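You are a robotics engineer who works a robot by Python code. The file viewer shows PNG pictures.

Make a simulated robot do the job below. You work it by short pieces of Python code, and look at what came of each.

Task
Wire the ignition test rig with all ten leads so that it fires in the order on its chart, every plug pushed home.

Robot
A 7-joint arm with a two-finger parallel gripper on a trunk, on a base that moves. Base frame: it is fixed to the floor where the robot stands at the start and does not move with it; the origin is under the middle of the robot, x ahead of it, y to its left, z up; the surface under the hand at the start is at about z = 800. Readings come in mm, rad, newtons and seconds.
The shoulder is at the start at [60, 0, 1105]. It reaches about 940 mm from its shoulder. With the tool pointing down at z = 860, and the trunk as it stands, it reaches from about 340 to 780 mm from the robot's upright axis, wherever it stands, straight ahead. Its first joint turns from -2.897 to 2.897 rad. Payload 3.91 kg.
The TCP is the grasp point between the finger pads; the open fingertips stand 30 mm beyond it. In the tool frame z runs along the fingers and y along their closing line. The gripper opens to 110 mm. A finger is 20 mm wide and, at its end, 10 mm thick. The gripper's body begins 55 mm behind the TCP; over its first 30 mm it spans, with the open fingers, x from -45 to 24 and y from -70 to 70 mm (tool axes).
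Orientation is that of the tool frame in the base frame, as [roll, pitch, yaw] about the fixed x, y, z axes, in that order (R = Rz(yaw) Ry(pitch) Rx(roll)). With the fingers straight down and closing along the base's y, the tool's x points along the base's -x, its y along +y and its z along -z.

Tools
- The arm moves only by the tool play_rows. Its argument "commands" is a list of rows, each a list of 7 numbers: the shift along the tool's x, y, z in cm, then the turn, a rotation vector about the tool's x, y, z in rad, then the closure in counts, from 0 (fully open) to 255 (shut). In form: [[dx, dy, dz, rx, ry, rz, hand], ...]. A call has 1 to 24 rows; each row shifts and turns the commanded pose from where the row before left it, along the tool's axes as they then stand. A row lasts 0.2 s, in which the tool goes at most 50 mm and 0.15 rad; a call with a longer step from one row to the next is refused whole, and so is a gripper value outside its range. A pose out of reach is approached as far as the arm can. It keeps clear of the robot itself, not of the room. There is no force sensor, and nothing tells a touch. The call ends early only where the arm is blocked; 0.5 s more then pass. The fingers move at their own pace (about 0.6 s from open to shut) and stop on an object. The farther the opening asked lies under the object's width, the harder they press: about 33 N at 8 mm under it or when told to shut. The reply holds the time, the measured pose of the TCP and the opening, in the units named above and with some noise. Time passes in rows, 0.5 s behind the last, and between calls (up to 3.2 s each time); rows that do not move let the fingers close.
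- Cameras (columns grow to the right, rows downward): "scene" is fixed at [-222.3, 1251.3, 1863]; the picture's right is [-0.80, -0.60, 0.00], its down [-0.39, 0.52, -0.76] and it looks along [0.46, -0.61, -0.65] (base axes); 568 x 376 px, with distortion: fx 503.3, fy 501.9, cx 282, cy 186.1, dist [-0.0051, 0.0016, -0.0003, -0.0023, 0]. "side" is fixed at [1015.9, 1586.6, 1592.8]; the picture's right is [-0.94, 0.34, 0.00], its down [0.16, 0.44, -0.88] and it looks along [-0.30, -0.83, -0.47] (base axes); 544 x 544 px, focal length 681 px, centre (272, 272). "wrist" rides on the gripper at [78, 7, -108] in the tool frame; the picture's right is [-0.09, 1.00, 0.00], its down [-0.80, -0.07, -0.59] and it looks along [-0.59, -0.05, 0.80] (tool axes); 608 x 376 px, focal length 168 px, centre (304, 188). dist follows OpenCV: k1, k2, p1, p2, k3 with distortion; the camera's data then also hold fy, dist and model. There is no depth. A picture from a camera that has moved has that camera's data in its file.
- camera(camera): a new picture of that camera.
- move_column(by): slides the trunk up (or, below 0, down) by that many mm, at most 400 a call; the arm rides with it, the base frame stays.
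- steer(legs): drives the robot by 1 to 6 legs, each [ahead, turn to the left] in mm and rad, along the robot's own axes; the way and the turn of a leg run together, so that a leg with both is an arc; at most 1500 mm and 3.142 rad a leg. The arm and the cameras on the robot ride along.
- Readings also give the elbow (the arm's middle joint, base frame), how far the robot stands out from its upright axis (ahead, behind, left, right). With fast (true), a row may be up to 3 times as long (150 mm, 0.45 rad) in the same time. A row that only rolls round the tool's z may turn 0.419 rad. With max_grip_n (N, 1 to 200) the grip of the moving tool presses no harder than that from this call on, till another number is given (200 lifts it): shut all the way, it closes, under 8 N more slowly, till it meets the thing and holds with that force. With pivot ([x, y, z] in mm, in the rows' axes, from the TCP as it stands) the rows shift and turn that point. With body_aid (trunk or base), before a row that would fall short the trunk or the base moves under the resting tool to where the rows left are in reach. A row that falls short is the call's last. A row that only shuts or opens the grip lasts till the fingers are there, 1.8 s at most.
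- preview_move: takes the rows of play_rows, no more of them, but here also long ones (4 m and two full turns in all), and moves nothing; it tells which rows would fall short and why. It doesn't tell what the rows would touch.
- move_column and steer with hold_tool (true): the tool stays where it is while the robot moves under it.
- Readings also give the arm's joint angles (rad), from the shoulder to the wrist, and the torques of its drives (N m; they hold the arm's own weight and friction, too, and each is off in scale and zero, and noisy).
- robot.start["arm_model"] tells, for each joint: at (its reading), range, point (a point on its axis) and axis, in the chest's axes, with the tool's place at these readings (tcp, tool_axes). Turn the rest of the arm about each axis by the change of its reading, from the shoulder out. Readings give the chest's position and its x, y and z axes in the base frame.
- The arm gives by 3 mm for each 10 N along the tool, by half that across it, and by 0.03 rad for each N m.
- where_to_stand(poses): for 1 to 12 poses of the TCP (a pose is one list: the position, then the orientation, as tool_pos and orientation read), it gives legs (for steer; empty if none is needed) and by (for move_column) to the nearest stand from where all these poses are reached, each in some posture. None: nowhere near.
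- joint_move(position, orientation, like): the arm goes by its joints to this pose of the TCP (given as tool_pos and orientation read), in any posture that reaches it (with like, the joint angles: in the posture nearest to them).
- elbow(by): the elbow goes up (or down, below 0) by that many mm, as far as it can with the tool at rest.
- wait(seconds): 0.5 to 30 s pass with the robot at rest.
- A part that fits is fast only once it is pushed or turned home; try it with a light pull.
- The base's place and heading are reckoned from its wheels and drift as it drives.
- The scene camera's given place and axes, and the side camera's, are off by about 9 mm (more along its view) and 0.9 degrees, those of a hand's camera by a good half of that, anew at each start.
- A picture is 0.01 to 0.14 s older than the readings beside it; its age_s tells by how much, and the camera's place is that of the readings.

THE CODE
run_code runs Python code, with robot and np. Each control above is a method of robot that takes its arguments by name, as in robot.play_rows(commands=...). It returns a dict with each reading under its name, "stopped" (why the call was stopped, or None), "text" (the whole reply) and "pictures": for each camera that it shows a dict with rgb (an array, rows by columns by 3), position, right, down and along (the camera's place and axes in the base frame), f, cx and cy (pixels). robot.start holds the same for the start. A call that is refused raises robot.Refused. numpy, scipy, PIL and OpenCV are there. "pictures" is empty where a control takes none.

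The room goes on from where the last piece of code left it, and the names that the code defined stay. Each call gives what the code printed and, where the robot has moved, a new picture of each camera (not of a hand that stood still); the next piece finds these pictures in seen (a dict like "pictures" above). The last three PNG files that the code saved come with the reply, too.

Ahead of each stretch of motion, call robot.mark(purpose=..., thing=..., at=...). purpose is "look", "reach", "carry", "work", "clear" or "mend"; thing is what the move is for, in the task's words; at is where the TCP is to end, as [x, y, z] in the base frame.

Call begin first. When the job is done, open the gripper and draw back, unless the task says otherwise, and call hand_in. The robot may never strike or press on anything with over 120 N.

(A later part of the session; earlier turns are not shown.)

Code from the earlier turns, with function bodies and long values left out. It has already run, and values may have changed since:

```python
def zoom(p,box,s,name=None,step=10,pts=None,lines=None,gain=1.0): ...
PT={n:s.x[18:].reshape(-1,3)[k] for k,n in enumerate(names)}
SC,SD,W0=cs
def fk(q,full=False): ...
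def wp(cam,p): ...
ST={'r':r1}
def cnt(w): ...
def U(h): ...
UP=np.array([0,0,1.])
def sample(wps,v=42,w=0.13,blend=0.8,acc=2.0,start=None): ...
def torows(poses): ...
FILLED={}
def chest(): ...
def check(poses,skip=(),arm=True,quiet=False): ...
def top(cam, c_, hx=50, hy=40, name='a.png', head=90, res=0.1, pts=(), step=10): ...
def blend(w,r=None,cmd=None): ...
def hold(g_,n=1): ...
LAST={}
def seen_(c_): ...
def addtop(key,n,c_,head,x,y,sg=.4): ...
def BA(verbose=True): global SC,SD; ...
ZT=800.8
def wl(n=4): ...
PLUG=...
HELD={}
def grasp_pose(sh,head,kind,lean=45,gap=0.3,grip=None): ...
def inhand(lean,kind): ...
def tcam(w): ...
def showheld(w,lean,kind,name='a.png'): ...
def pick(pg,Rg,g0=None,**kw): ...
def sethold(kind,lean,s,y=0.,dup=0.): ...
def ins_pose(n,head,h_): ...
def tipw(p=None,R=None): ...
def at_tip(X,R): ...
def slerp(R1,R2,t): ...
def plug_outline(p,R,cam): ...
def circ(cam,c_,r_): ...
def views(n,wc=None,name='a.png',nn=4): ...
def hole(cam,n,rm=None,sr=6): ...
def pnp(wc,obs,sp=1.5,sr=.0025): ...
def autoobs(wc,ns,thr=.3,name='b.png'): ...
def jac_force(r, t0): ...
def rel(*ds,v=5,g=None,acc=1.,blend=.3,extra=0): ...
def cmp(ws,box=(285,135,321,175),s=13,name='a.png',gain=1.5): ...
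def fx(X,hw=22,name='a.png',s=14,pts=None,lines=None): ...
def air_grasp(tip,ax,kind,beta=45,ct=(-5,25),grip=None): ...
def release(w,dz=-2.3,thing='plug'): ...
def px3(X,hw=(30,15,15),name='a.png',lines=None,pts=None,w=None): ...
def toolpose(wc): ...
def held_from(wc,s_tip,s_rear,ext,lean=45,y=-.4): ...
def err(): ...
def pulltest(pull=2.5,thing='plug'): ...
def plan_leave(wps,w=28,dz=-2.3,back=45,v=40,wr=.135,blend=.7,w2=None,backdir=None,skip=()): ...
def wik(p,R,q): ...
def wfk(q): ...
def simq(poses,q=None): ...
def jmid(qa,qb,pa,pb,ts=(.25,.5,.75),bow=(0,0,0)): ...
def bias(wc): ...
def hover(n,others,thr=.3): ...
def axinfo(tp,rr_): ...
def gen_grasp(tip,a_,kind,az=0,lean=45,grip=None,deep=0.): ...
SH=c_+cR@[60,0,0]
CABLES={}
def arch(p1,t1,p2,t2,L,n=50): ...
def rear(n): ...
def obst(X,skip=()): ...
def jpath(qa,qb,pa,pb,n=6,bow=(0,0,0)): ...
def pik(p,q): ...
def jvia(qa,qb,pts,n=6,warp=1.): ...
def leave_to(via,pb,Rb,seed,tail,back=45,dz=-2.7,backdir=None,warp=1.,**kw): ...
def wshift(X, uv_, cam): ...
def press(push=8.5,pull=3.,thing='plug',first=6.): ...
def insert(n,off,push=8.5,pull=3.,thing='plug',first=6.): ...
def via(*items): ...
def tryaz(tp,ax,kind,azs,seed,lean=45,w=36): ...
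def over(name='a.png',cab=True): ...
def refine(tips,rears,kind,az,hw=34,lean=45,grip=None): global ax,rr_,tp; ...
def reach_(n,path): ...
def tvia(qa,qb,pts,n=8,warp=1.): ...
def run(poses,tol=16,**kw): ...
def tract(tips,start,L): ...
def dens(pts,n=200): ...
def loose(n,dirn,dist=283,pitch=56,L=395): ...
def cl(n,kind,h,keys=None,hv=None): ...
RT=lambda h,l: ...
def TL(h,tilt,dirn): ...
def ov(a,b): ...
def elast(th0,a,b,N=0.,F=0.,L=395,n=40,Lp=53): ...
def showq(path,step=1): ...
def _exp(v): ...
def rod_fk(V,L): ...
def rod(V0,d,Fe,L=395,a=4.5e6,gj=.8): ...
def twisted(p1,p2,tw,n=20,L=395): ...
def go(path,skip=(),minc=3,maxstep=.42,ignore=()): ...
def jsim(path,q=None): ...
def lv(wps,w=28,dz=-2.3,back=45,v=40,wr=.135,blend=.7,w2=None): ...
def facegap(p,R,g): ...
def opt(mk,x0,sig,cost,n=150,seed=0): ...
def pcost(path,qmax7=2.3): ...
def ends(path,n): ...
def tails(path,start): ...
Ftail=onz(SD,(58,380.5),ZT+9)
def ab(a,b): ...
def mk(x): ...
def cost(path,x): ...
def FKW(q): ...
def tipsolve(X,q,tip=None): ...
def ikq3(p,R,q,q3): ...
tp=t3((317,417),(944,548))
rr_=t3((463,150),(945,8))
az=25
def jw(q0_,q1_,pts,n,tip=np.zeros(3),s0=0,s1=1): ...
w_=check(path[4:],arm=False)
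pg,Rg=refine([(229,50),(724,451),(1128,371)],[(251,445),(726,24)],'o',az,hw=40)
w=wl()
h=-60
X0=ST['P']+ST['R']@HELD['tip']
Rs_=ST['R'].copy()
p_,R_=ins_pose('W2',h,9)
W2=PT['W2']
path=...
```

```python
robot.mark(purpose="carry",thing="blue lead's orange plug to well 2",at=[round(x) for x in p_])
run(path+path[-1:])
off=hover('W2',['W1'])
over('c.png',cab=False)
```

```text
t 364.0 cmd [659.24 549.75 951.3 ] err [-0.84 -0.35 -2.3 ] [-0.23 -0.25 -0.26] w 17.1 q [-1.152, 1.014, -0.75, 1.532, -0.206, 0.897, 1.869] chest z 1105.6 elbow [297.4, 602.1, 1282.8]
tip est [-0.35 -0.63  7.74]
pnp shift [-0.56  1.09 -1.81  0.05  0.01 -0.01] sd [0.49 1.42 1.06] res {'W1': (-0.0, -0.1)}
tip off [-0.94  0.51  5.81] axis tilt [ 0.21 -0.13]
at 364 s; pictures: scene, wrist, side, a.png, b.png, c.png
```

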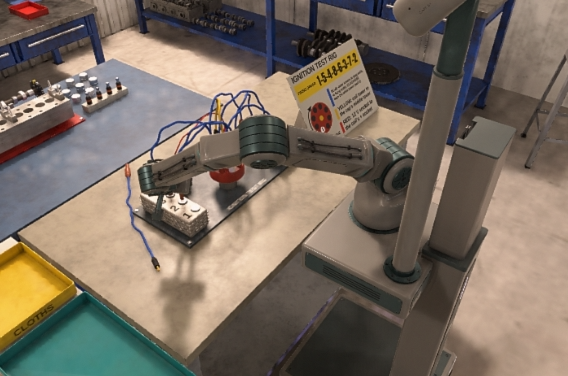

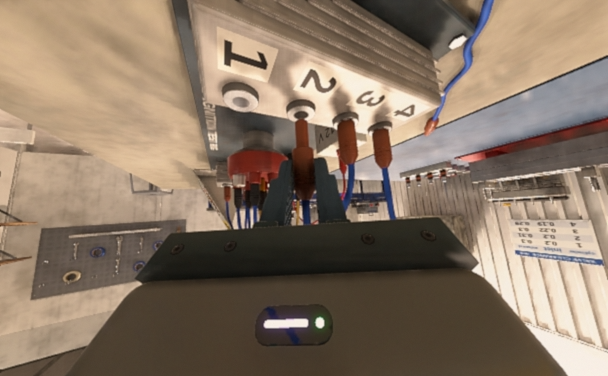

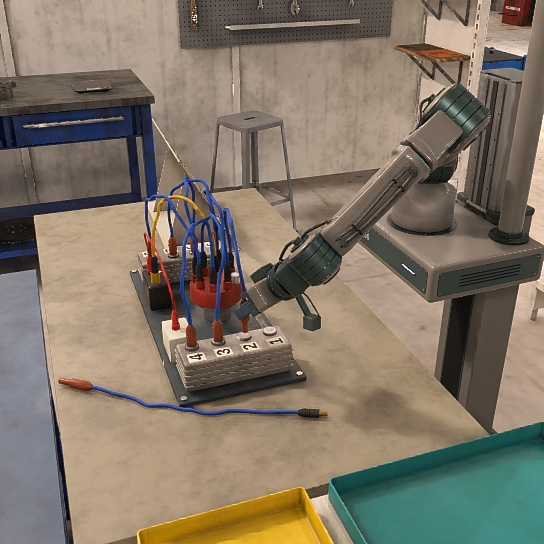

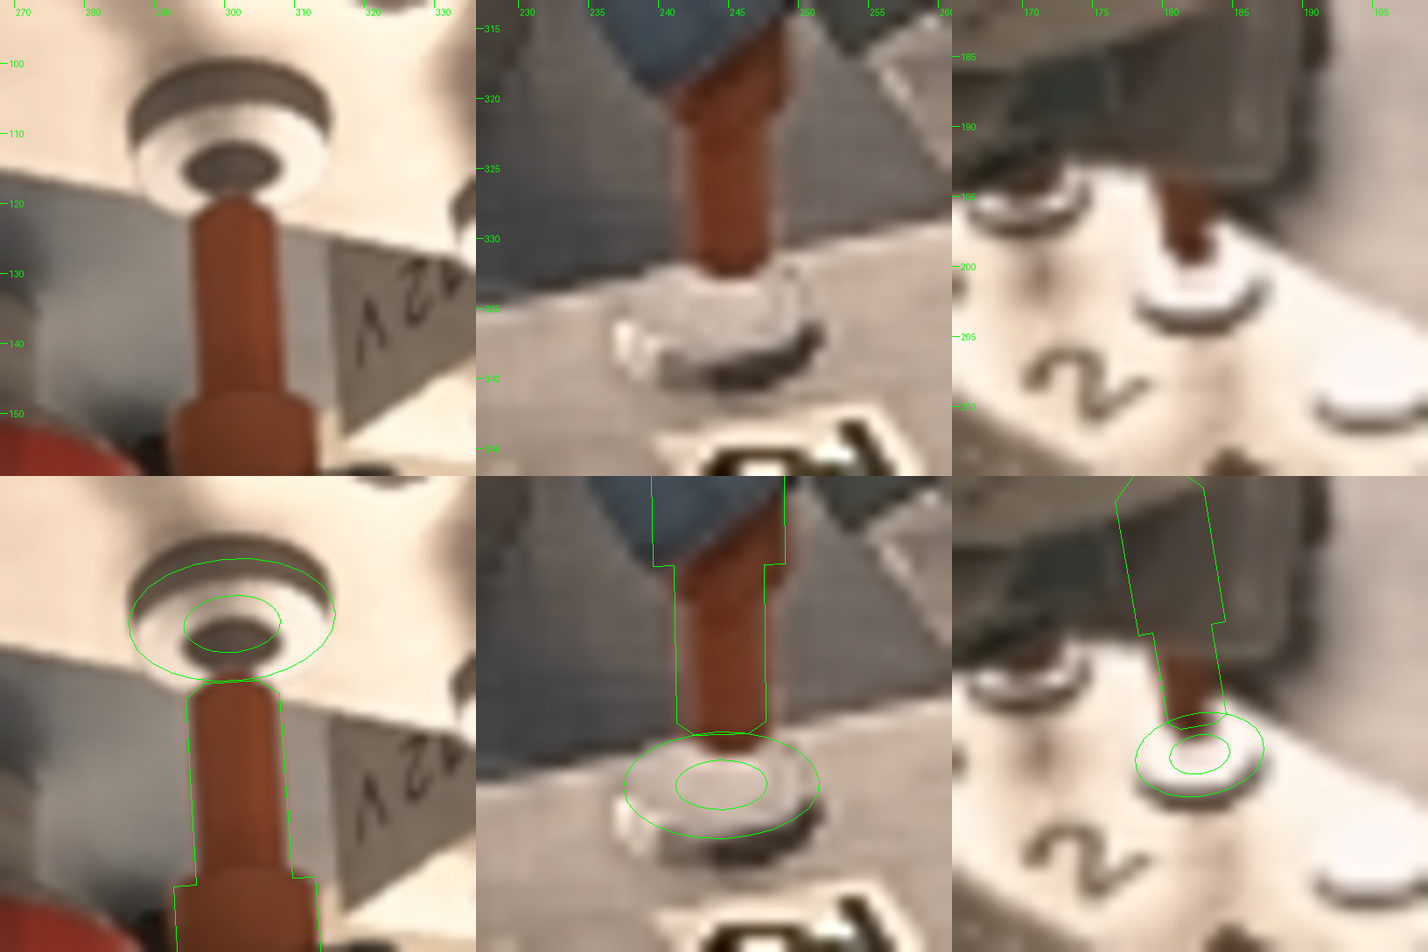

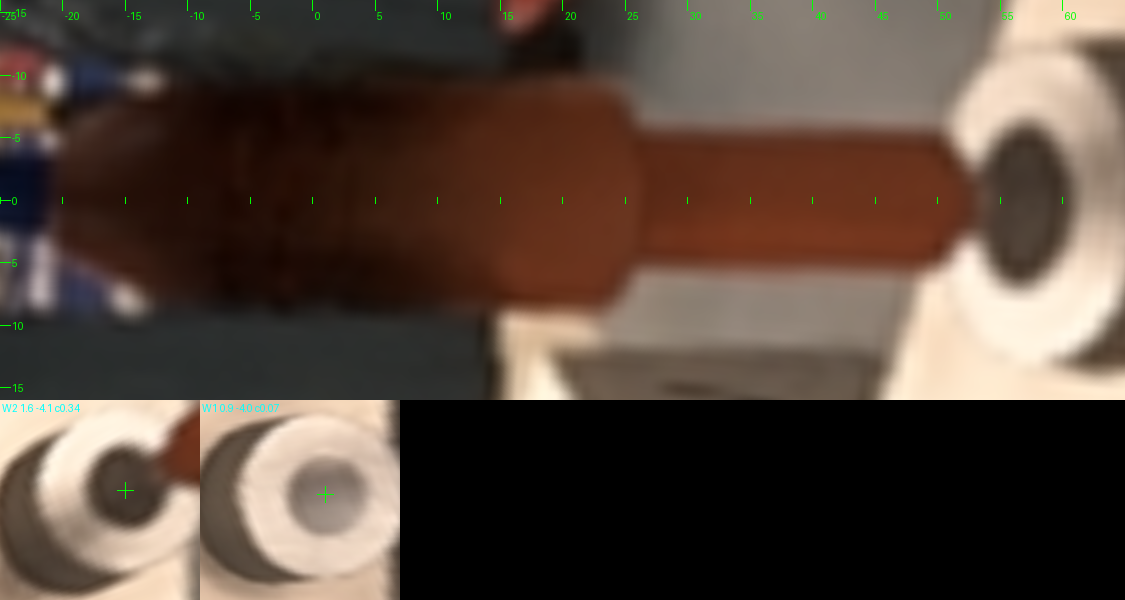

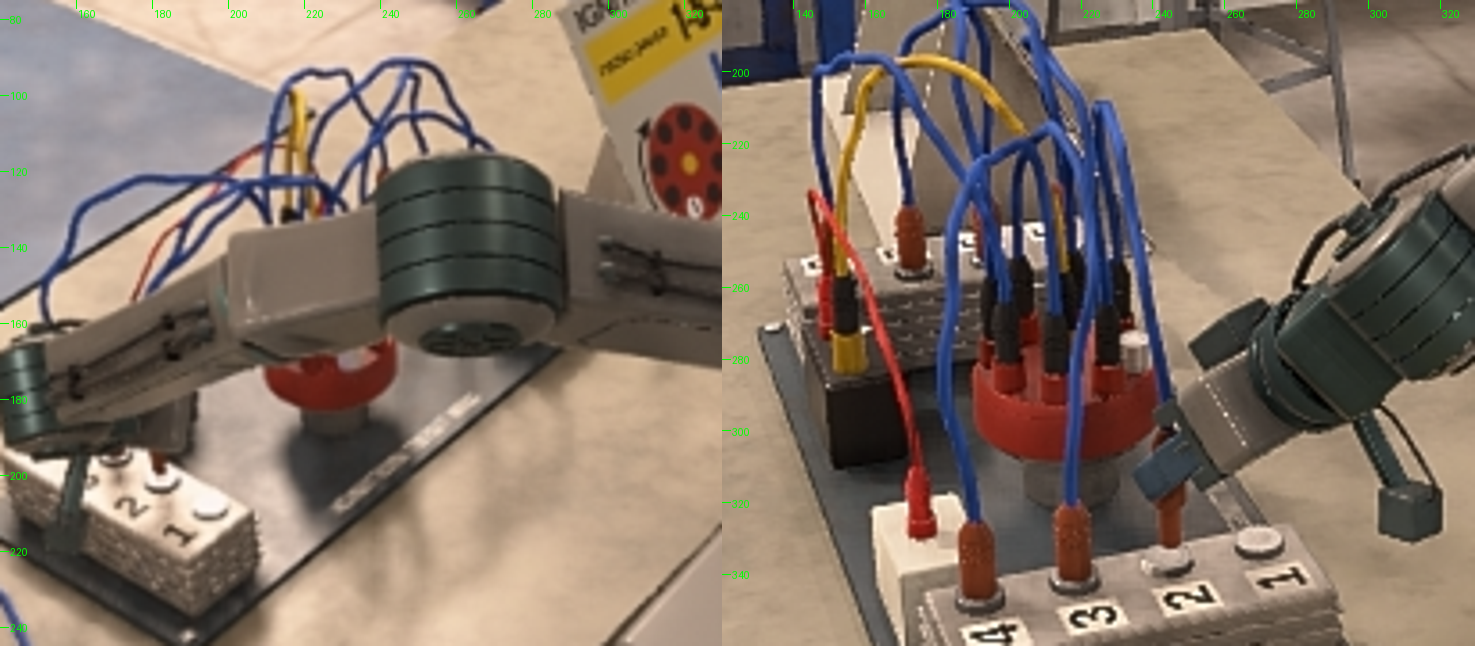

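```python
off=np.array([-1.05,.85,5.9])
insert('W2',off,push=9.5,pull=1.9,thing="blue lead's orange plug in well 2",first=7)
```

```text
t 365.7 cmd [660.29 548.9  938.4 ] err [-0.49 -0.   -2.1 ] [-0.2  -0.19 -0.19] w 17.1 q [-1.145, 1.038, -0.744, 1.529, -0.201, 0.881, 1.878] chest z 1105.6 elbow [303.9, 604.0, 1271.7]
entered: err change [0.35 0.35 0.2 ] force [-0.36 -1.04  0.2 ]
t 367.5 cmd [661.48 546.84 908.6 ] err [-2.68  2.26  5.4 ] [-0.61 -0.38 -0.23] w 17.1 q [-1.138, 1.084, -0.733, 1.518, -0.192, 0.859, 1.899] chest z 1106.0 elbow [309.3, 611.8, 1257.6]
pressed: give 8.0 force [-2.12  0.83 15.95]
t 368.6 cmd [660.29 548.9  918.5 ] err [-1.29 -0.1  -4.3 ] [-0.34 -0.17 -0.33] w 17.1 q [-1.14, 1.077, -0.733, 1.525, -0.19, 0.857, 1.895] chest z 1105.6 elbow [304.7, 606.7, 1261.8]
pull: hand rose 0.2 give -1.7 force [ 0.71 -0.48 -4.36]
at 369 s; pictures: scene, wrist, side, a.png
```

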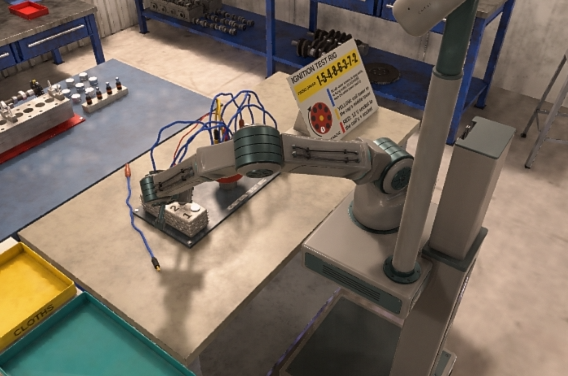

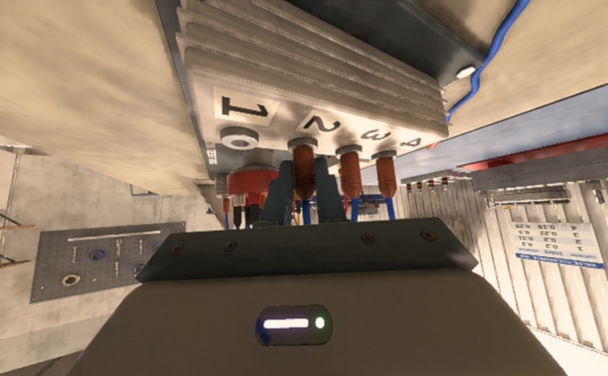

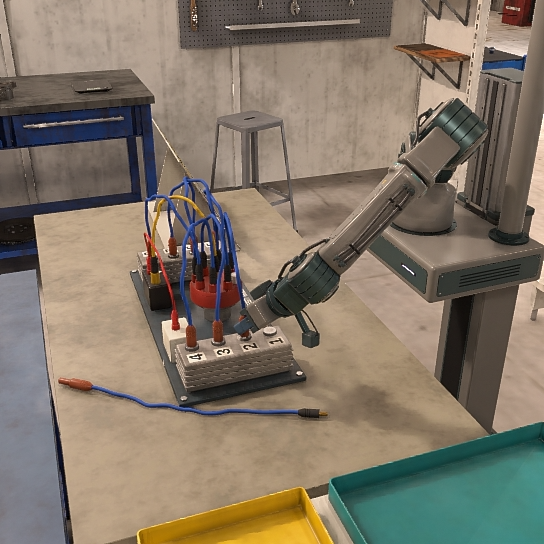

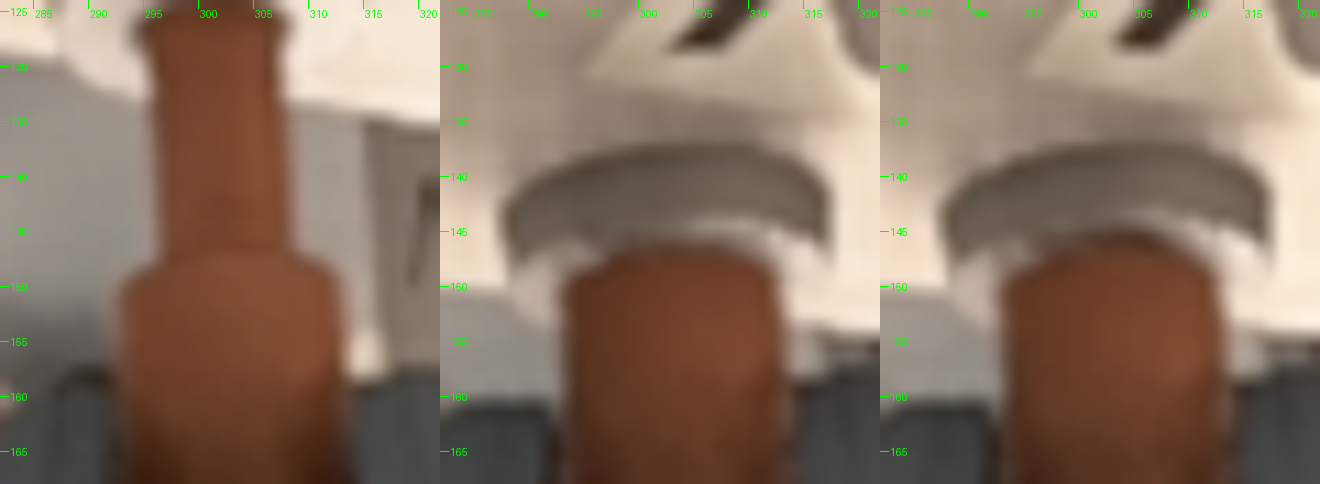

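```python
release(32,-2.2,thing="blue lead's orange plug")
FILLED['W2']=(9,45)
over('b.png',cab=False)
t3=fx(np.array([600,715,809.]),hw=24,s=14)
```

```text
t 369.3 cmd [660.29 548.9  916.3 ] err [-1.09  0.8  -1.7 ] [-0.24 -0.11 -0.22] w 32.2 q [-1.14, 1.077, -0.731, 1.522, -0.188, 0.86, 1.895] chest z 1105.9 elbow [307.3, 608.9, 1261.1]
at 369 s; pictures: scene, wrist, side, b.png, a.png
```

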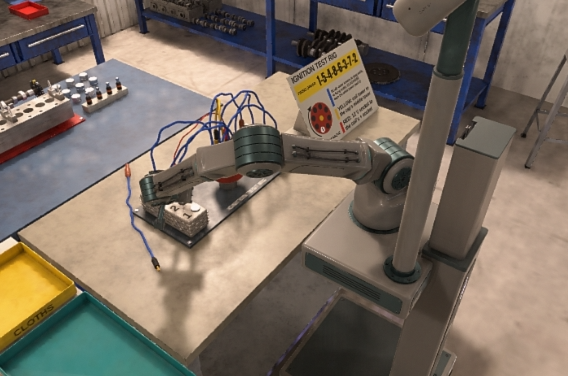

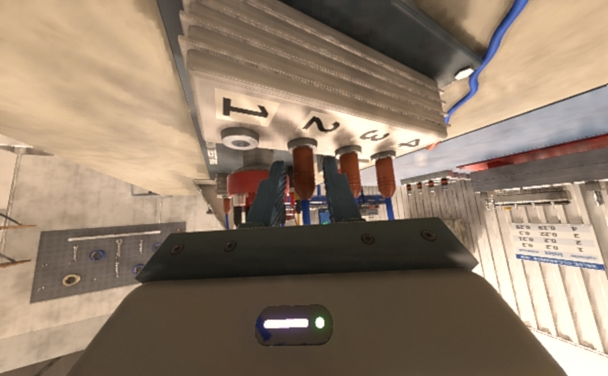

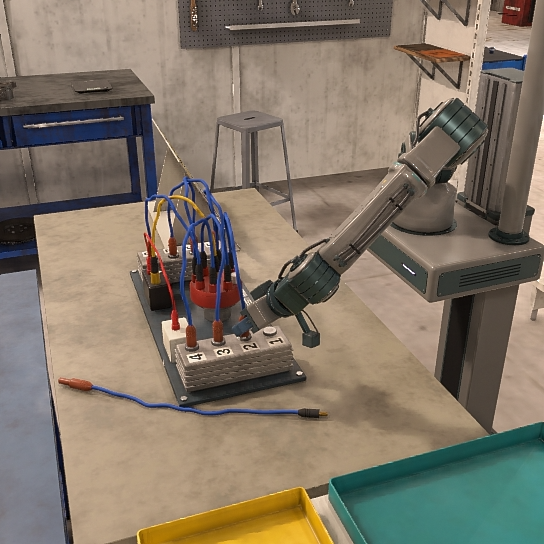

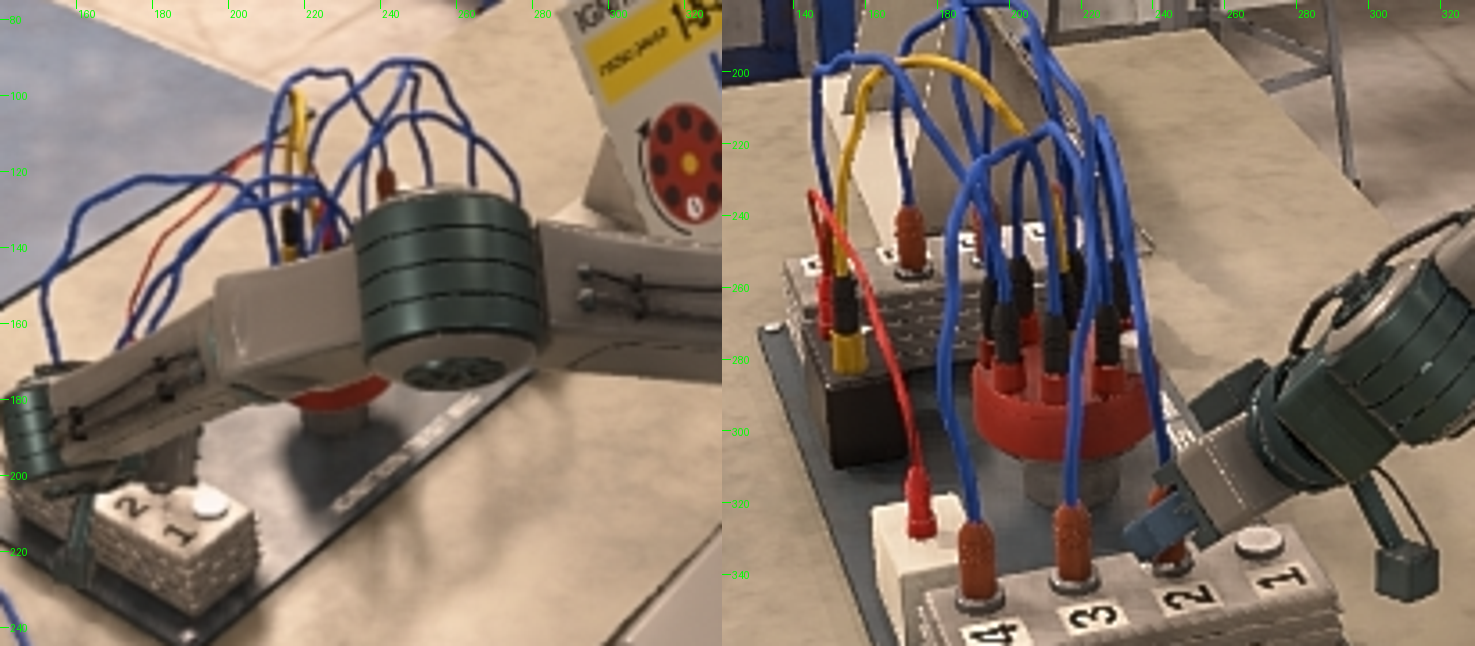

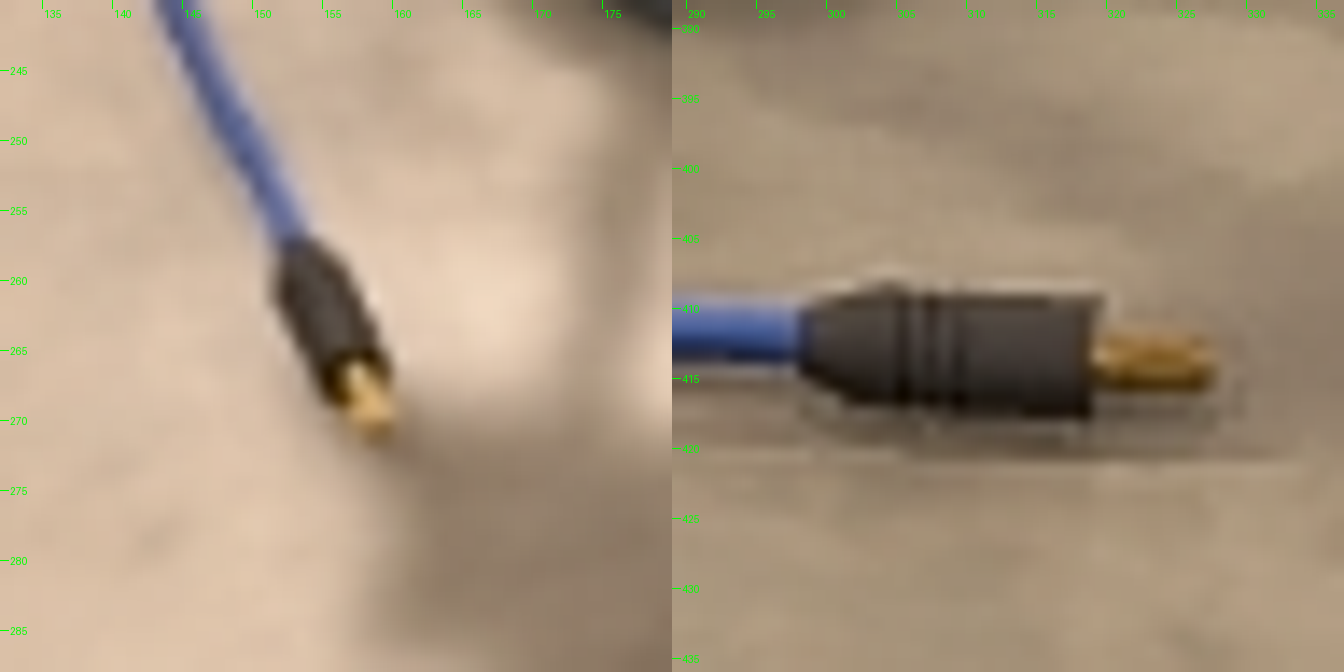

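```python
Ft=t3((381,427),(1215,367)); Fr=t3((291,240),(800,335)); Fa=axinfo(Ft,Fr)
CABLES['2']=arch(rear('T7'),UP,rear('W2'),UP,395,40)
CABLES.pop('Fplug',None); CF=CABLES.pop('F')
over('b.png',cab=True)
for hh in (-45,-35,-28,-22,-15,-8,0,10,20): print(hh,cl('T0','k',hh))
Fh=np.degrees(np.arctan2(Fa[1],Fa[0])); Fs=Ft-U(Fh)*PLUG['k']['pin']
for hh in (155,150,145,140):
    pg,Rg=grasp_pose(Fs,hh,'k',45,1.0); wr=pg-Rg[:,2]*205
    q=ikq3(pg,Rg,[-.6,1.4,-.13,.6,.87,1.47,.97],-.3); c_,cR=chest(); J=fk(q,True)[2]@cR.T+c_
    A=np.vstack([np.linspace(J[1],J[3],12),np.linspace(J[3],J[5],12)])
    print(hh,pg.round(),wr.round(),np.linalg.norm(wr-SH).round(),q,sorted([(round(v-52),k) for k,v in obst(A).items()])[:3],check([(pg,Rg,cnt(34))],arm=False,quiet=True)[:4])
```

```text
[575.8  726.1  807.17] 0.2
[624.48 704.92 809.64] 0.4
len 53.2 head 156.5 pitch 2.7
-45 [('f:plugT1', 1.9), ('f:T1', 5.6), ('f:~5', 7.1)]
-35 [('f:plugT1', 1.4), ('f:plugT7', 4.5), ('f:T1', 7.9)]
-28 [('f:plugT1', 0.7), ('f:plugT7', 2.3), ('f:T1', 10.2)]
-22 [('f:plugT1', 1.1), ('f:plugT7', 1.1), ('f:T7', 11.7)]
-15 [('f:plugT7', 0.8), ('f:plugT1', 2.7), ('f:T7', 9.7)]
-8 [('f:plugT7', 1.5), ('f:plugT1', 5.0), ('f:T7', 7.5)]
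0 [('f:plugT7', 1.8), ('f:T7', 5.7), ('f:plugT1', 8.1)]
10 [('f:plugT7', 1.1), ('f:~2', 3.1), ('f:T7', 5.2)]
20 [('f:plugT7', -2.6), ('f:~2', -1.5), ('f:T7', 5.2)]
155 [620. 706. 830.] [752. 644. 975.] 709.0 [-0.59  1.42 -0.3   0.73  0.9   1.61  0.68] [(33, '~2'), (46, '~3'), (59, '~4')] [(('fing', 'table'), (1.0, 0)), (('body', 'blockL'), (32.4, 0)), (('body', 'table'), (36.4, 0)), (('body', 'plate'), (42.1, 0))]
150 [619. 703. 830.] [745. 631. 975.] 696.0 [-0.59  1.37 -0.3   0.85  0.93  1.54  0.68] [(28, '~2'), (36, '~3'), (48, '~4')] [(('fing', 'table'), (1.0, 0)), (('body', 'blockL'), (25.9, 0)), (('body', 'table'), (36.4, 0)), (('body', 'plate'), (37.7, 0))]
145 [618. 701. 830.] [736. 617. 975.] 683.0 [-0.6   1.32 -0.3   0.96  0.98  1.47  0.68] [(21, '~2'), (29, '~3'), (38, '~4')] [(('fing', 'table'), (1.0, 0)), (('body', 'blockL'), (20.2, 0)), (('body', '~4'), (29.2, 0)), (('body', 'plate'), (33.0, 0))]
140 [616. 698. 830.] [727. 605. 975.] 669.0 [-0.6   1.28 -0.3   1.06  1.02  1.4   0.69] [(15, '~2'), (20, '~3'), (31, 'plugW3')] [(('fing', 'table'), (1.0, 0)), (('body', 'blockL'), (15.5, 0)), (('body', '~4'), (21.5, 0)), (('body', '~3'), (24.8, 0))]
at 369 s; pictures: b.png
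```

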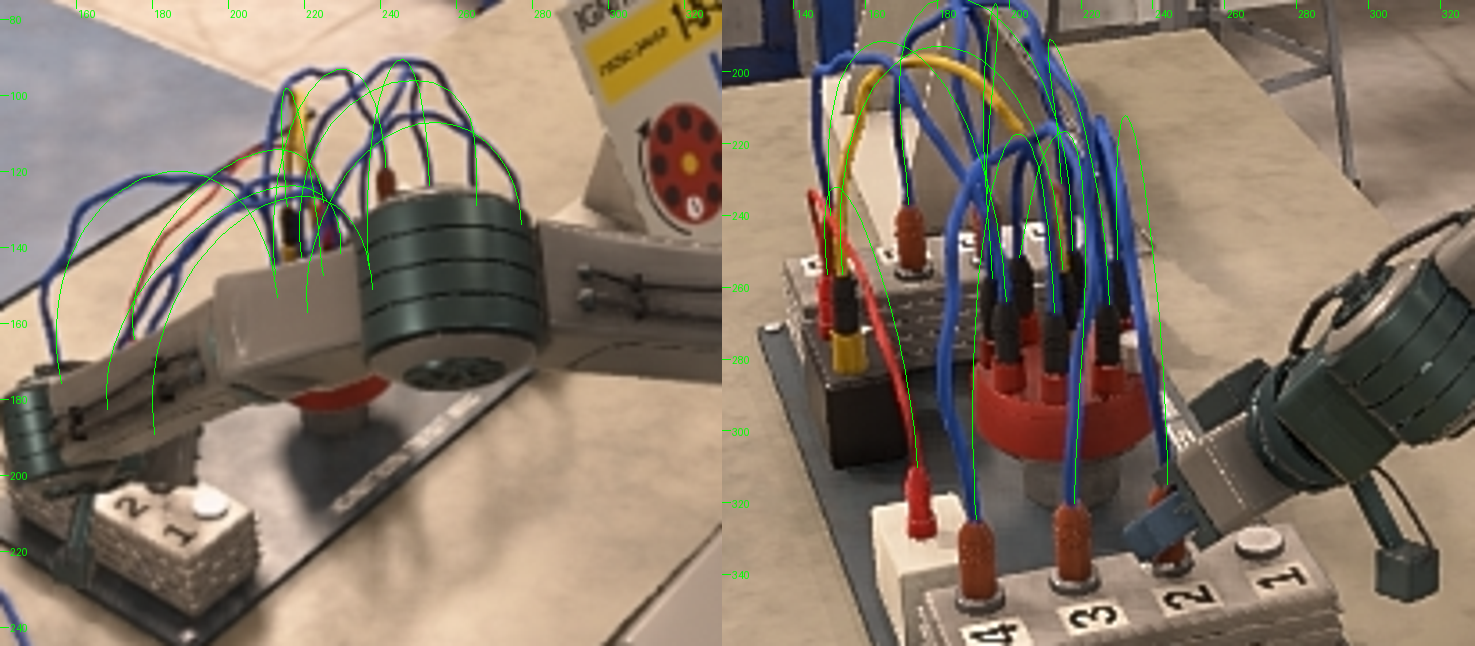

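```python
FH=155
pg,Rg=grasp_pose(Fs,FH,'k',45,1.0); pre=pg-Rg[:,2]*10+UP*26
CABLES['Fplug']=dens([Ft+[0,0,3],Fr+[0,0,3]],12)
Rs_=ST['R'].copy()
path=lv([((632,640,955),slerp(Rs_,Rg,.3)),((624,700,915),slerp(Rs_,Rg,.72)),(pre,Rg,.9)],w=32,dz=0,back=45,w2=34)
go(path,skip=('W2',)); print(check(path[3:],quiet=True)); showq(path,2); print(robot.preview_move(commands=torows(path))['text'])
```

```text
17 rows; nearest [(('fing', 'plugW2'), (6.5, 0)), (('fing', '~2'), (13.0, 0)), (('fing', 'plugW3'), (18.1, 0)), (('fing', 'W1'), (20.3, 0)), (('fing', 'blockL'), (21.2, 0)), (('fing', '~Fplug'), (24.4, 16))]
 q end [-0.43  1.36  0.15  0.74  0.48  1.55  0.82  0.    0.  ] 
 min [-1.16  0.89 -0.73  0.74 -0.19  0.87  0.82  0.    0.  ] 
 max [-0.43  1.36  0.15  1.52  0.48  1.55  1.89  0.05  0.01]  max step [0.07 0.08 0.08 0.09 0.07 0.08 0.1 ]
OK 0.1 0.1
[(('fing', '~Fplug'), (24.4, 13)), (('arm', '~2'), (28.0, 13)), (('fing', 'table'), (34.1, 13)), (('fing', 'plugW2'), (36.9, 0)), (('fing', '~2'), (38.8, 0)), (('arm', '~3'), (41.4, 13))]
[658. 553. 922.] z [ 0.35 -0.61 -0.71] [-1.14  1.06 -0.73  1.52 -0.19  0.87  1.89] 0.1
[645. 579. 951.] z [ 0.34 -0.59 -0.74] [-1.16  1.   -0.71  1.5  -0.18  0.94  1.85] 0.0
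[638. 612. 955.] z [ 0.24 -0.45 -0.86] [-1.06  0.92 -0.58  1.44 -0.09  0.98  1.68] 0.0
[632. 643. 952.] z [ 0.1  -0.28 -0.95] [-0.93  0.89 -0.41  1.36  0.04  1.03  1.49] 0.0
[629. 666. 938.] z [-0.06 -0.11 -0.99] [-0.78  0.92 -0.25  1.28  0.17  1.09  1.31] 0.0
[626. 688. 923.] z [-0.24  0.04 -0.97] [-0.65  0.99 -0.11  1.17  0.29  1.18  1.13] 0.0
[625. 700. 902.] z [-0.42  0.17 -0.89] [-0.54  1.11  0.01  1.03  0.38  1.3   0.99] 0.0
[626. 702. 876.] z [-0.57  0.26 -0.78] [-0.46  1.26  0.1   0.87  0.45  1.45  0.86] 0.0
[627. 703. 863.] z [-0.64  0.3  -0.71] [-0.43  1.36  0.15  0.74  0.48  1.55  0.82] 0.0
every row is in reach
at 369 s; pictures: scene, wrist, side
```

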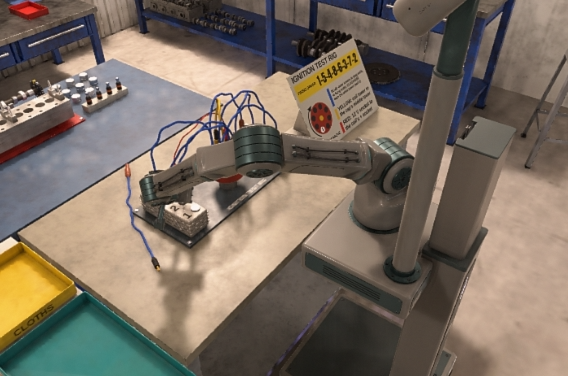

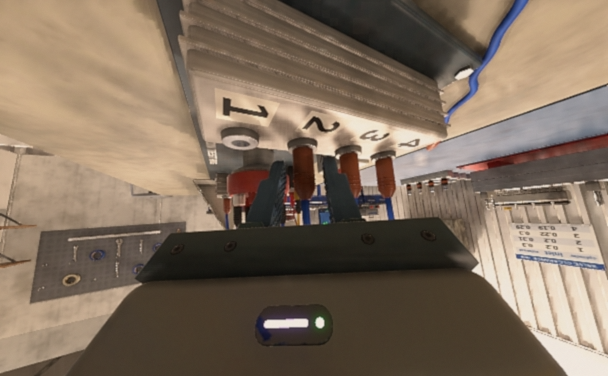

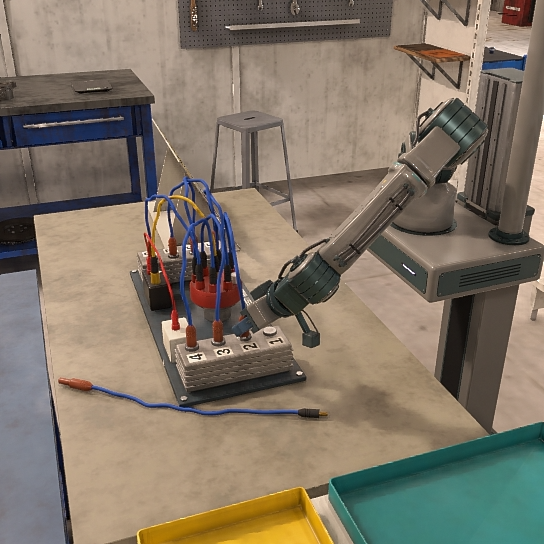

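```python
robot.mark(purpose="reach",thing="last blue lead's black plug",at=[round(x) for x in pg])
run(path+path[-1:])
wc=wl(); c0=np.r_[Fs[:2],ZT+7.2]
top(wc,c0,hx=50,hy=25,head=FH,res=.08,pts=[c0]); print(bias(wc),toolpose(wc)[0]-ST['P'])
over('b.png',cab=False)
```

```text
t 373.1 cmd [626.9  702.7  863.16] err [-0.2  -0.3  -2.96] [-0.08 -0.11 -0.16] w 34.3 q [-0.428, 1.356, 0.147, 0.75, 0.473, 1.539, 0.822] chest z 1105.9 elbow [485.4, 470.1, 1150.5]
[-0.03 -0.68 -0.  ] [-0.03 -0.68 -1.69]
at 373 s; pictures: scene, wrist, side, a.png, b.png
```

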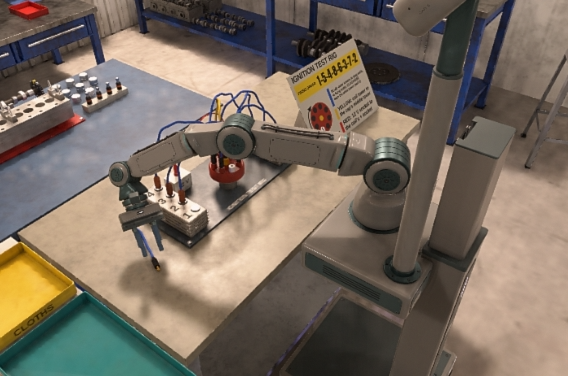

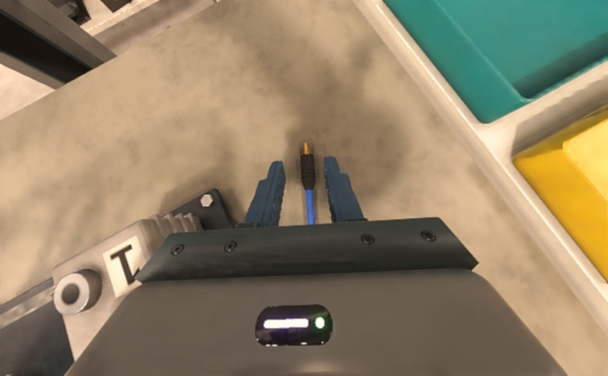

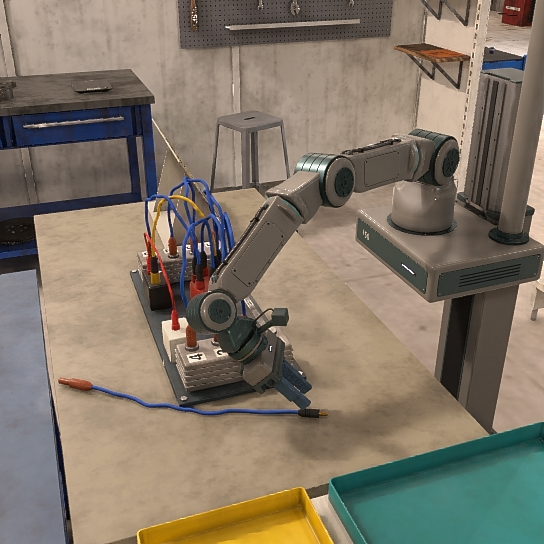

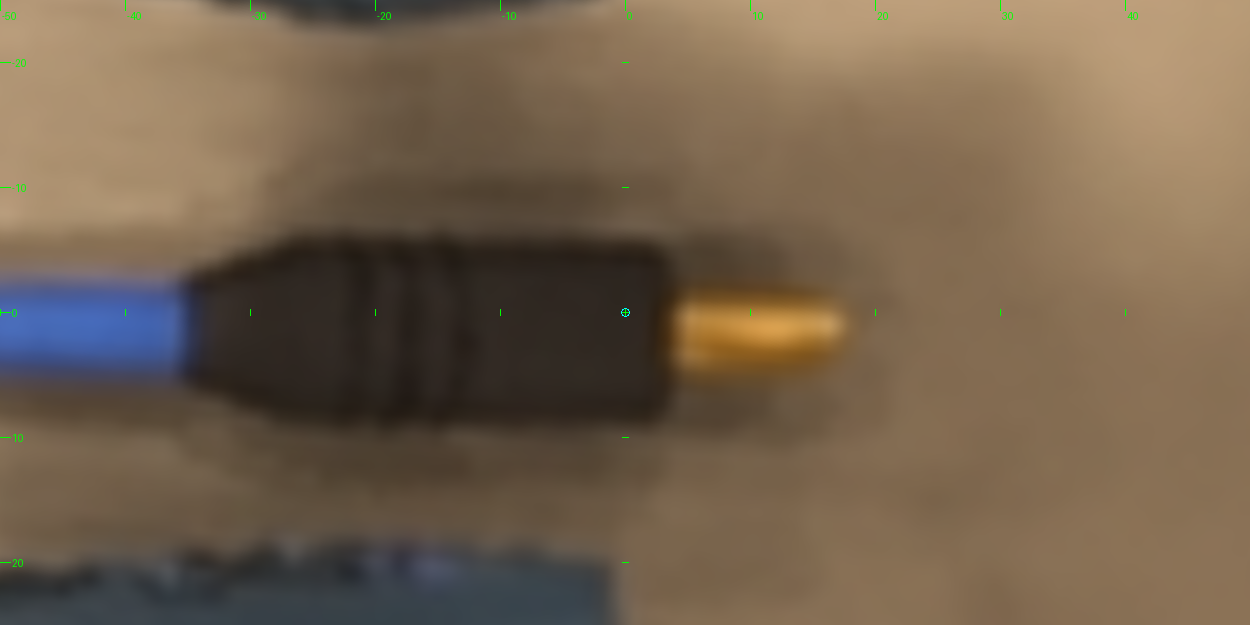

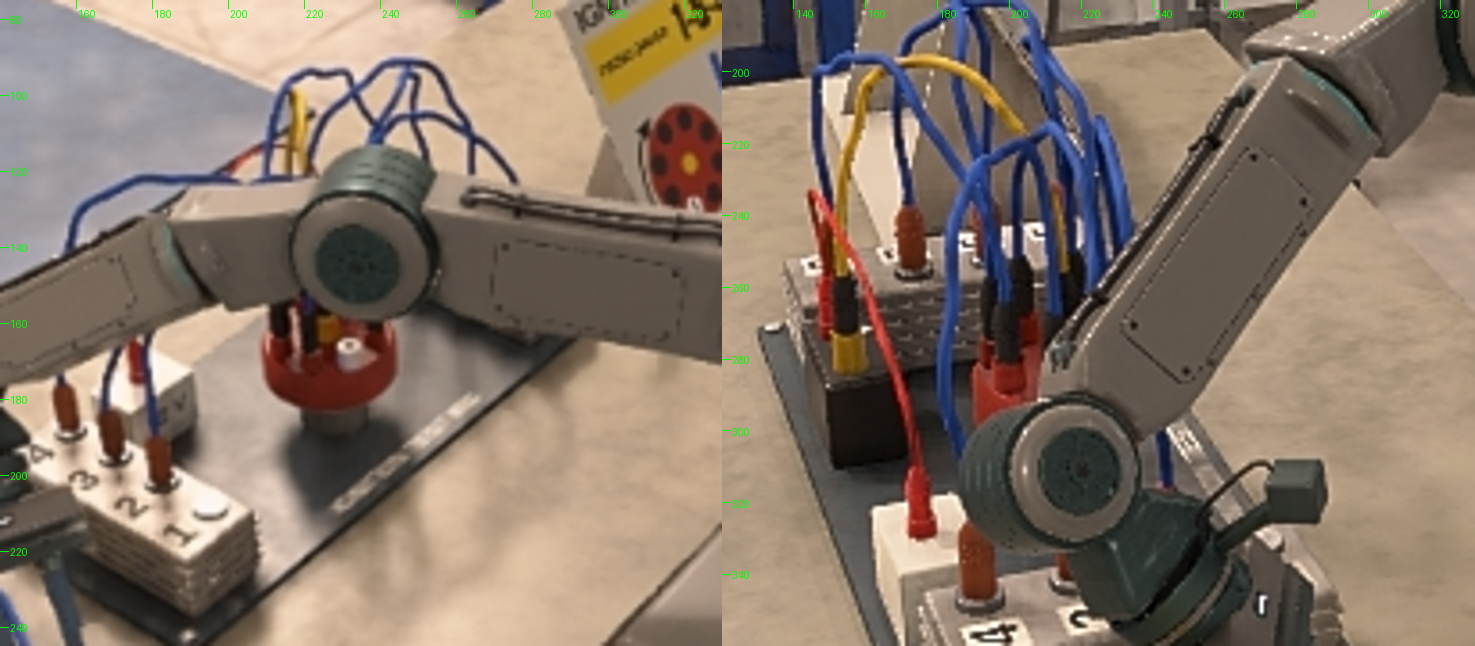

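```python
sh=c0+U(FH)*3.0+U(FH-90)*1.45-bias(wc)
pg,Rg=grasp_pose(sh,FH,'k',45,1.2); print(pg)
del CABLES['Fplug']
pick(pg,Rg)
w=wl(); showheld(w,45,'k')
```

```text
[618.42 708.95 830.28]
[(('fing', 'table'), (1.2, 4)), (('arm', '~2'), (21.4, 4)), (('body', 'blockL'), (35.7, 6))]
t 374.9 cmd [618.42 708.95 830.28] err [ 0.38 -2.15 -1.98] [ 0.04  0.02 -0.15] w 13.9 q [-0.44, 1.408, 0.152, 0.742, 0.475, 1.497, 0.808] chest z 1105.3 elbow [483.1, 476.3, 1131.7]
torque change [-0.9   1.36 -0.55  0.74 -0.29 -0.42  0.03]
at 375 s; pictures: scene, wrist, side, a.png
```

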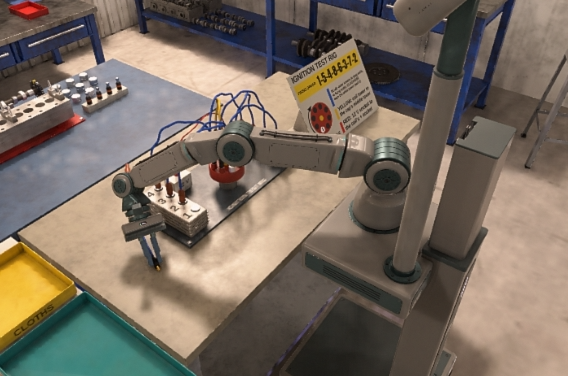

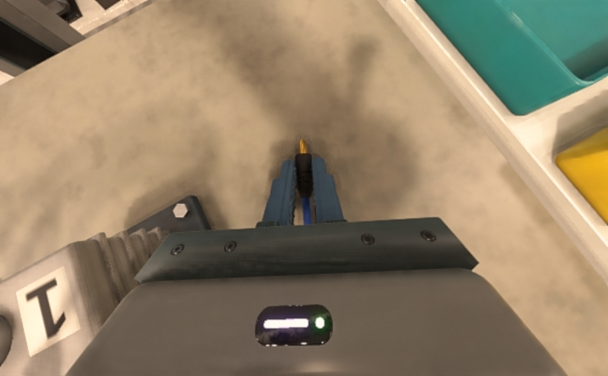

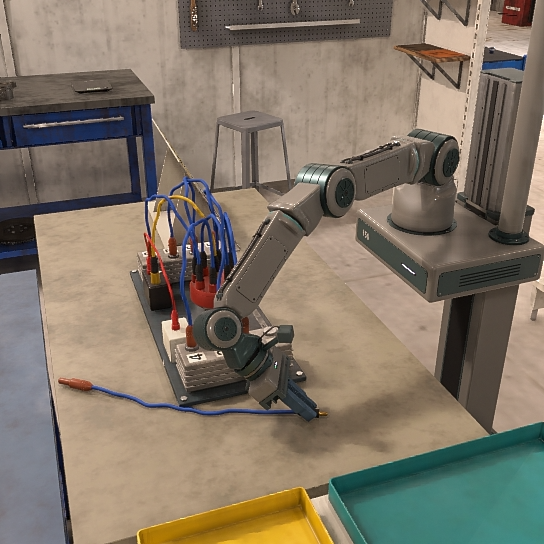

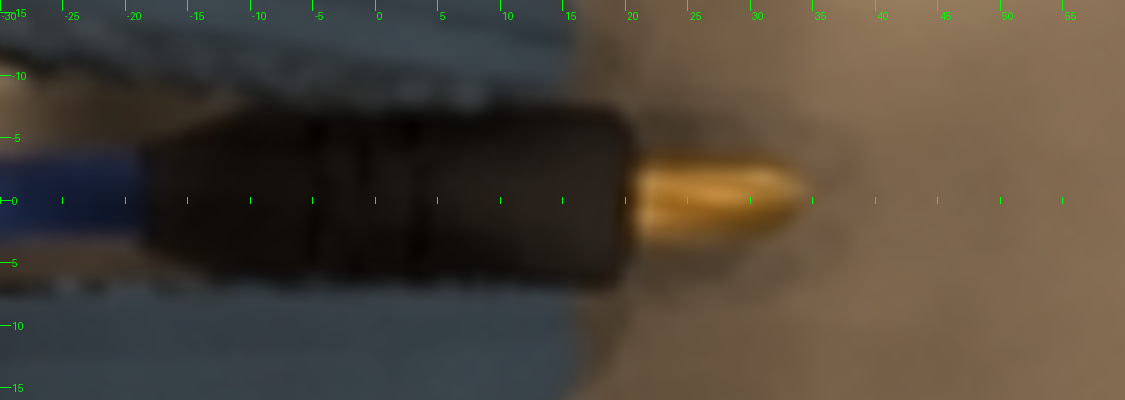

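```python
sethold('k',45,34.4,-.2)
X0=ST['P']+ST['R']@HELD['tip']; print(X0)
pa=sample(via((X0+[-45,45,45],RT(-26,-33)),((450,835,895),RT(-27,-6)),((350,815,925),RT(-28,22)),((275,740,945),RT(-30,40))),v=42,blend=.9)
go(pa); showq(pa,2); print(robot.preview_move(commands=torows(pa))['text'])
tl=tails(pa,Ftail); print(tl[::20].round(),tl[-1])
```

```text
[574.34 729.28 809.2 ]
15 rows; nearest [(('fing', 'table'), (6.9, 0)), (('arm', '~2'), (31.7, 0)), (('body', 'blockL'), (43.2, 0)), (('body', 'table'), (44.3, 0)), (('arm', '~3'), (48.8, 0)), (('body', 'plate'), (52.7, 0))]
 q end [-1.96  0.71 -0.57  1.79 -0.3   1.07  2.19  0.    0.  ] 
 min [-1.96  0.71 -0.57  0.79 -0.3   0.9   0.82  0.    0.  ] 
 max [-0.45  1.37  0.15  1.79  0.47  1.47  2.19  0.05  0.02]  max step [0.15 0.12 0.08 0.14 0.09 0.12 0.14]
OK 0.15 0.0
[613. 714. 836.] z [-0.63  0.29 -0.72] [-0.45  1.37  0.15  0.79  0.47  1.47  0.82] 0.0
[573. 750. 877.] z [-0.5   0.24 -0.83] [-0.57  1.15  0.11  1.07  0.45  1.24  0.89] 0.0
[524. 787. 911.] z [-0.32  0.16 -0.94] [-0.76  0.97  0.03  1.26  0.37  1.06  1.05] 0.0
[473. 816. 938.] z [-0.11  0.05 -0.99] [-1.    0.86 -0.1   1.36  0.24  0.95  1.29] 0.0
[414. 820. 959.] z [ 0.11 -0.06 -0.99] [-1.28  0.78 -0.26  1.49  0.07  0.9   1.55] 0.0
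[353. 809. 976.] z [ 0.31 -0.17 -0.93] [-1.57  0.74 -0.41  1.59 -0.1   0.93  1.83] 0.0
[292. 772. 989.] z [ 0.48 -0.27 -0.83] [-1.84  0.72 -0.53  1.73 -0.25  1.    2.08] 0.0
[261. 749. 995.] z [ 0.56 -0.32 -0.77] [-1.96  0.71 -0.57  1.79 -0.3   1.07  2.19] 0.0
every row is in reach
[[990. 487.]
 [966. 501.]
 [942. 515.]
 [916. 531.]
 [889. 548.]
 [861. 566.]
 [833. 584.]
 [805. 602.]
 [778. 619.]
 [751. 634.]
 [725. 647.]
 [700. 658.]
 [679. 666.]
 [660. 672.]
 [639. 678.]] [618.97 681.64]
at 375 s; pictures: scene, wrist, side
```

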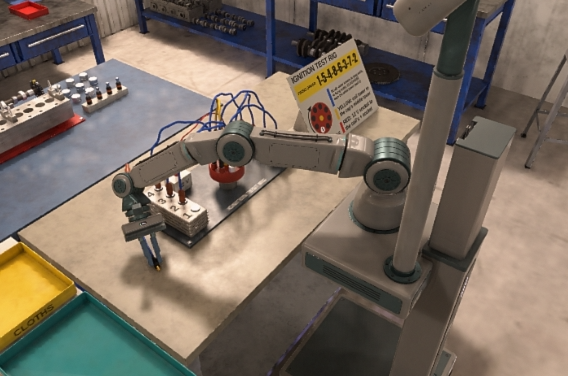

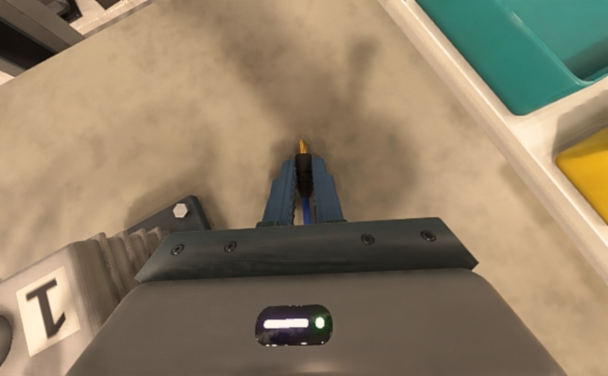

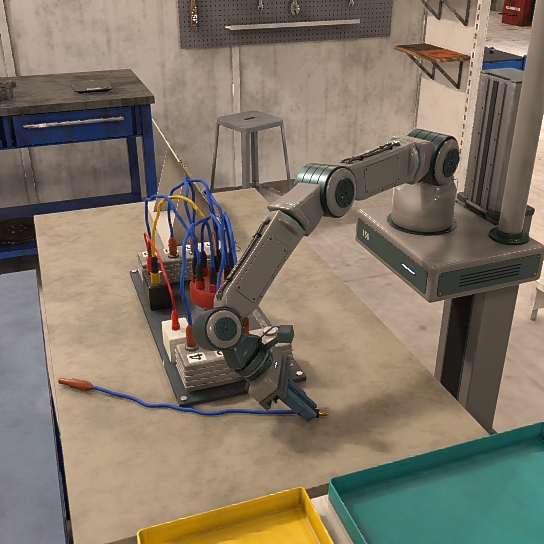

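```python
pa=sample(via((X0+[-18,72,48],RT(-29,-33)),((490,895,895),RT(-33,-10)),((365,865,922),RT(-30,20)),((275,745,945),RT(-30,41))),v=44,blend=.9)
ok=go(pa); tl=tails(pa,Ftail); print(tl[::20].round(),tl[-1]); print(np.array([p+R@HELD['tip'] for p,R,_ in pa]).round())
```

```text
15 rows; nearest [(('fing', 'table'), (7.4, 0)), (('arm', '~2'), (32.5, 0)), (('body', 'table'), (44.8, 0)), (('body', 'blockL'), (45.9, 0)), (('arm', '~3'), (49.7, 0)), (('fing', 'tray'), (49.8, 4))]
 q end [-1.96  0.73 -0.57  1.76 -0.3   1.09  2.19  0.    0.  ] 
 min [-1.96  0.73 -0.57  0.76 -0.3   1.04  0.83  0.    0.  ] 
 max [-0.46  1.38  0.15  1.76  0.47  1.48  2.19  0.07  0.02]  max step [0.14 0.08 0.07 0.12 0.09 0.09 0.13]
OK 0.14 0.1
[[990. 486.]
 [968. 500.]
 [944. 517.]
 [917. 536.]
 [889. 558.]
 [859. 581.]
 [829. 606.]
 [799. 629.]
 [772. 649.]
 [744. 666.]
 [719. 680.]
 [698. 690.]
 [680. 697.]
 [662. 703.]
 [642. 707.]] [620.33 709.84]
[[572. 738. 815.]
 [565. 762. 831.]
 [554. 795. 850.]
 [538. 825. 865.]
 [517. 854. 878.]
 [495. 877. 889.]
 [469. 886. 897.]
 [439. 883. 904.]
 [409. 875. 911.]
 [379. 864. 918.]
 [352. 842. 925.]
 [326. 812. 931.]
 [300. 779. 938.]
 [281. 753. 943.]
 [275. 745. 945.]]
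at 375 s; pictures: none, as the robot has not moved
```

```python
p_,R_=ins_pose('T0',-22,9)
robot.mark(purpose="carry",thing="last blue lead's black plug to the white tower",at=[round(x) for x in p_])
run(pa)
seen_('scene'); seen_('side')
A=zoom(wp(SC,LAST['scene']),(60,60,400,376),2.8,step=20); A.save('a.png')
B=zoom(wp(SD,LAST['side']),(30,160,510,500),2.8,step=20); B.save('b.png')
```

```text
t 378.4 cmd [259.82 754.   994.89] err [-0.12 -1.1  -3.49] [ 0.09 -0.08 -0.07] w 13.9 q [-1.962, 0.728, -0.567, 1.772, -0.309, 1.077, 2.206] chest z 1105.3 elbow [51.5, 562.3, 1367.4]
at 378 s; pictures: scene, wrist, side, a.png, b.png
```

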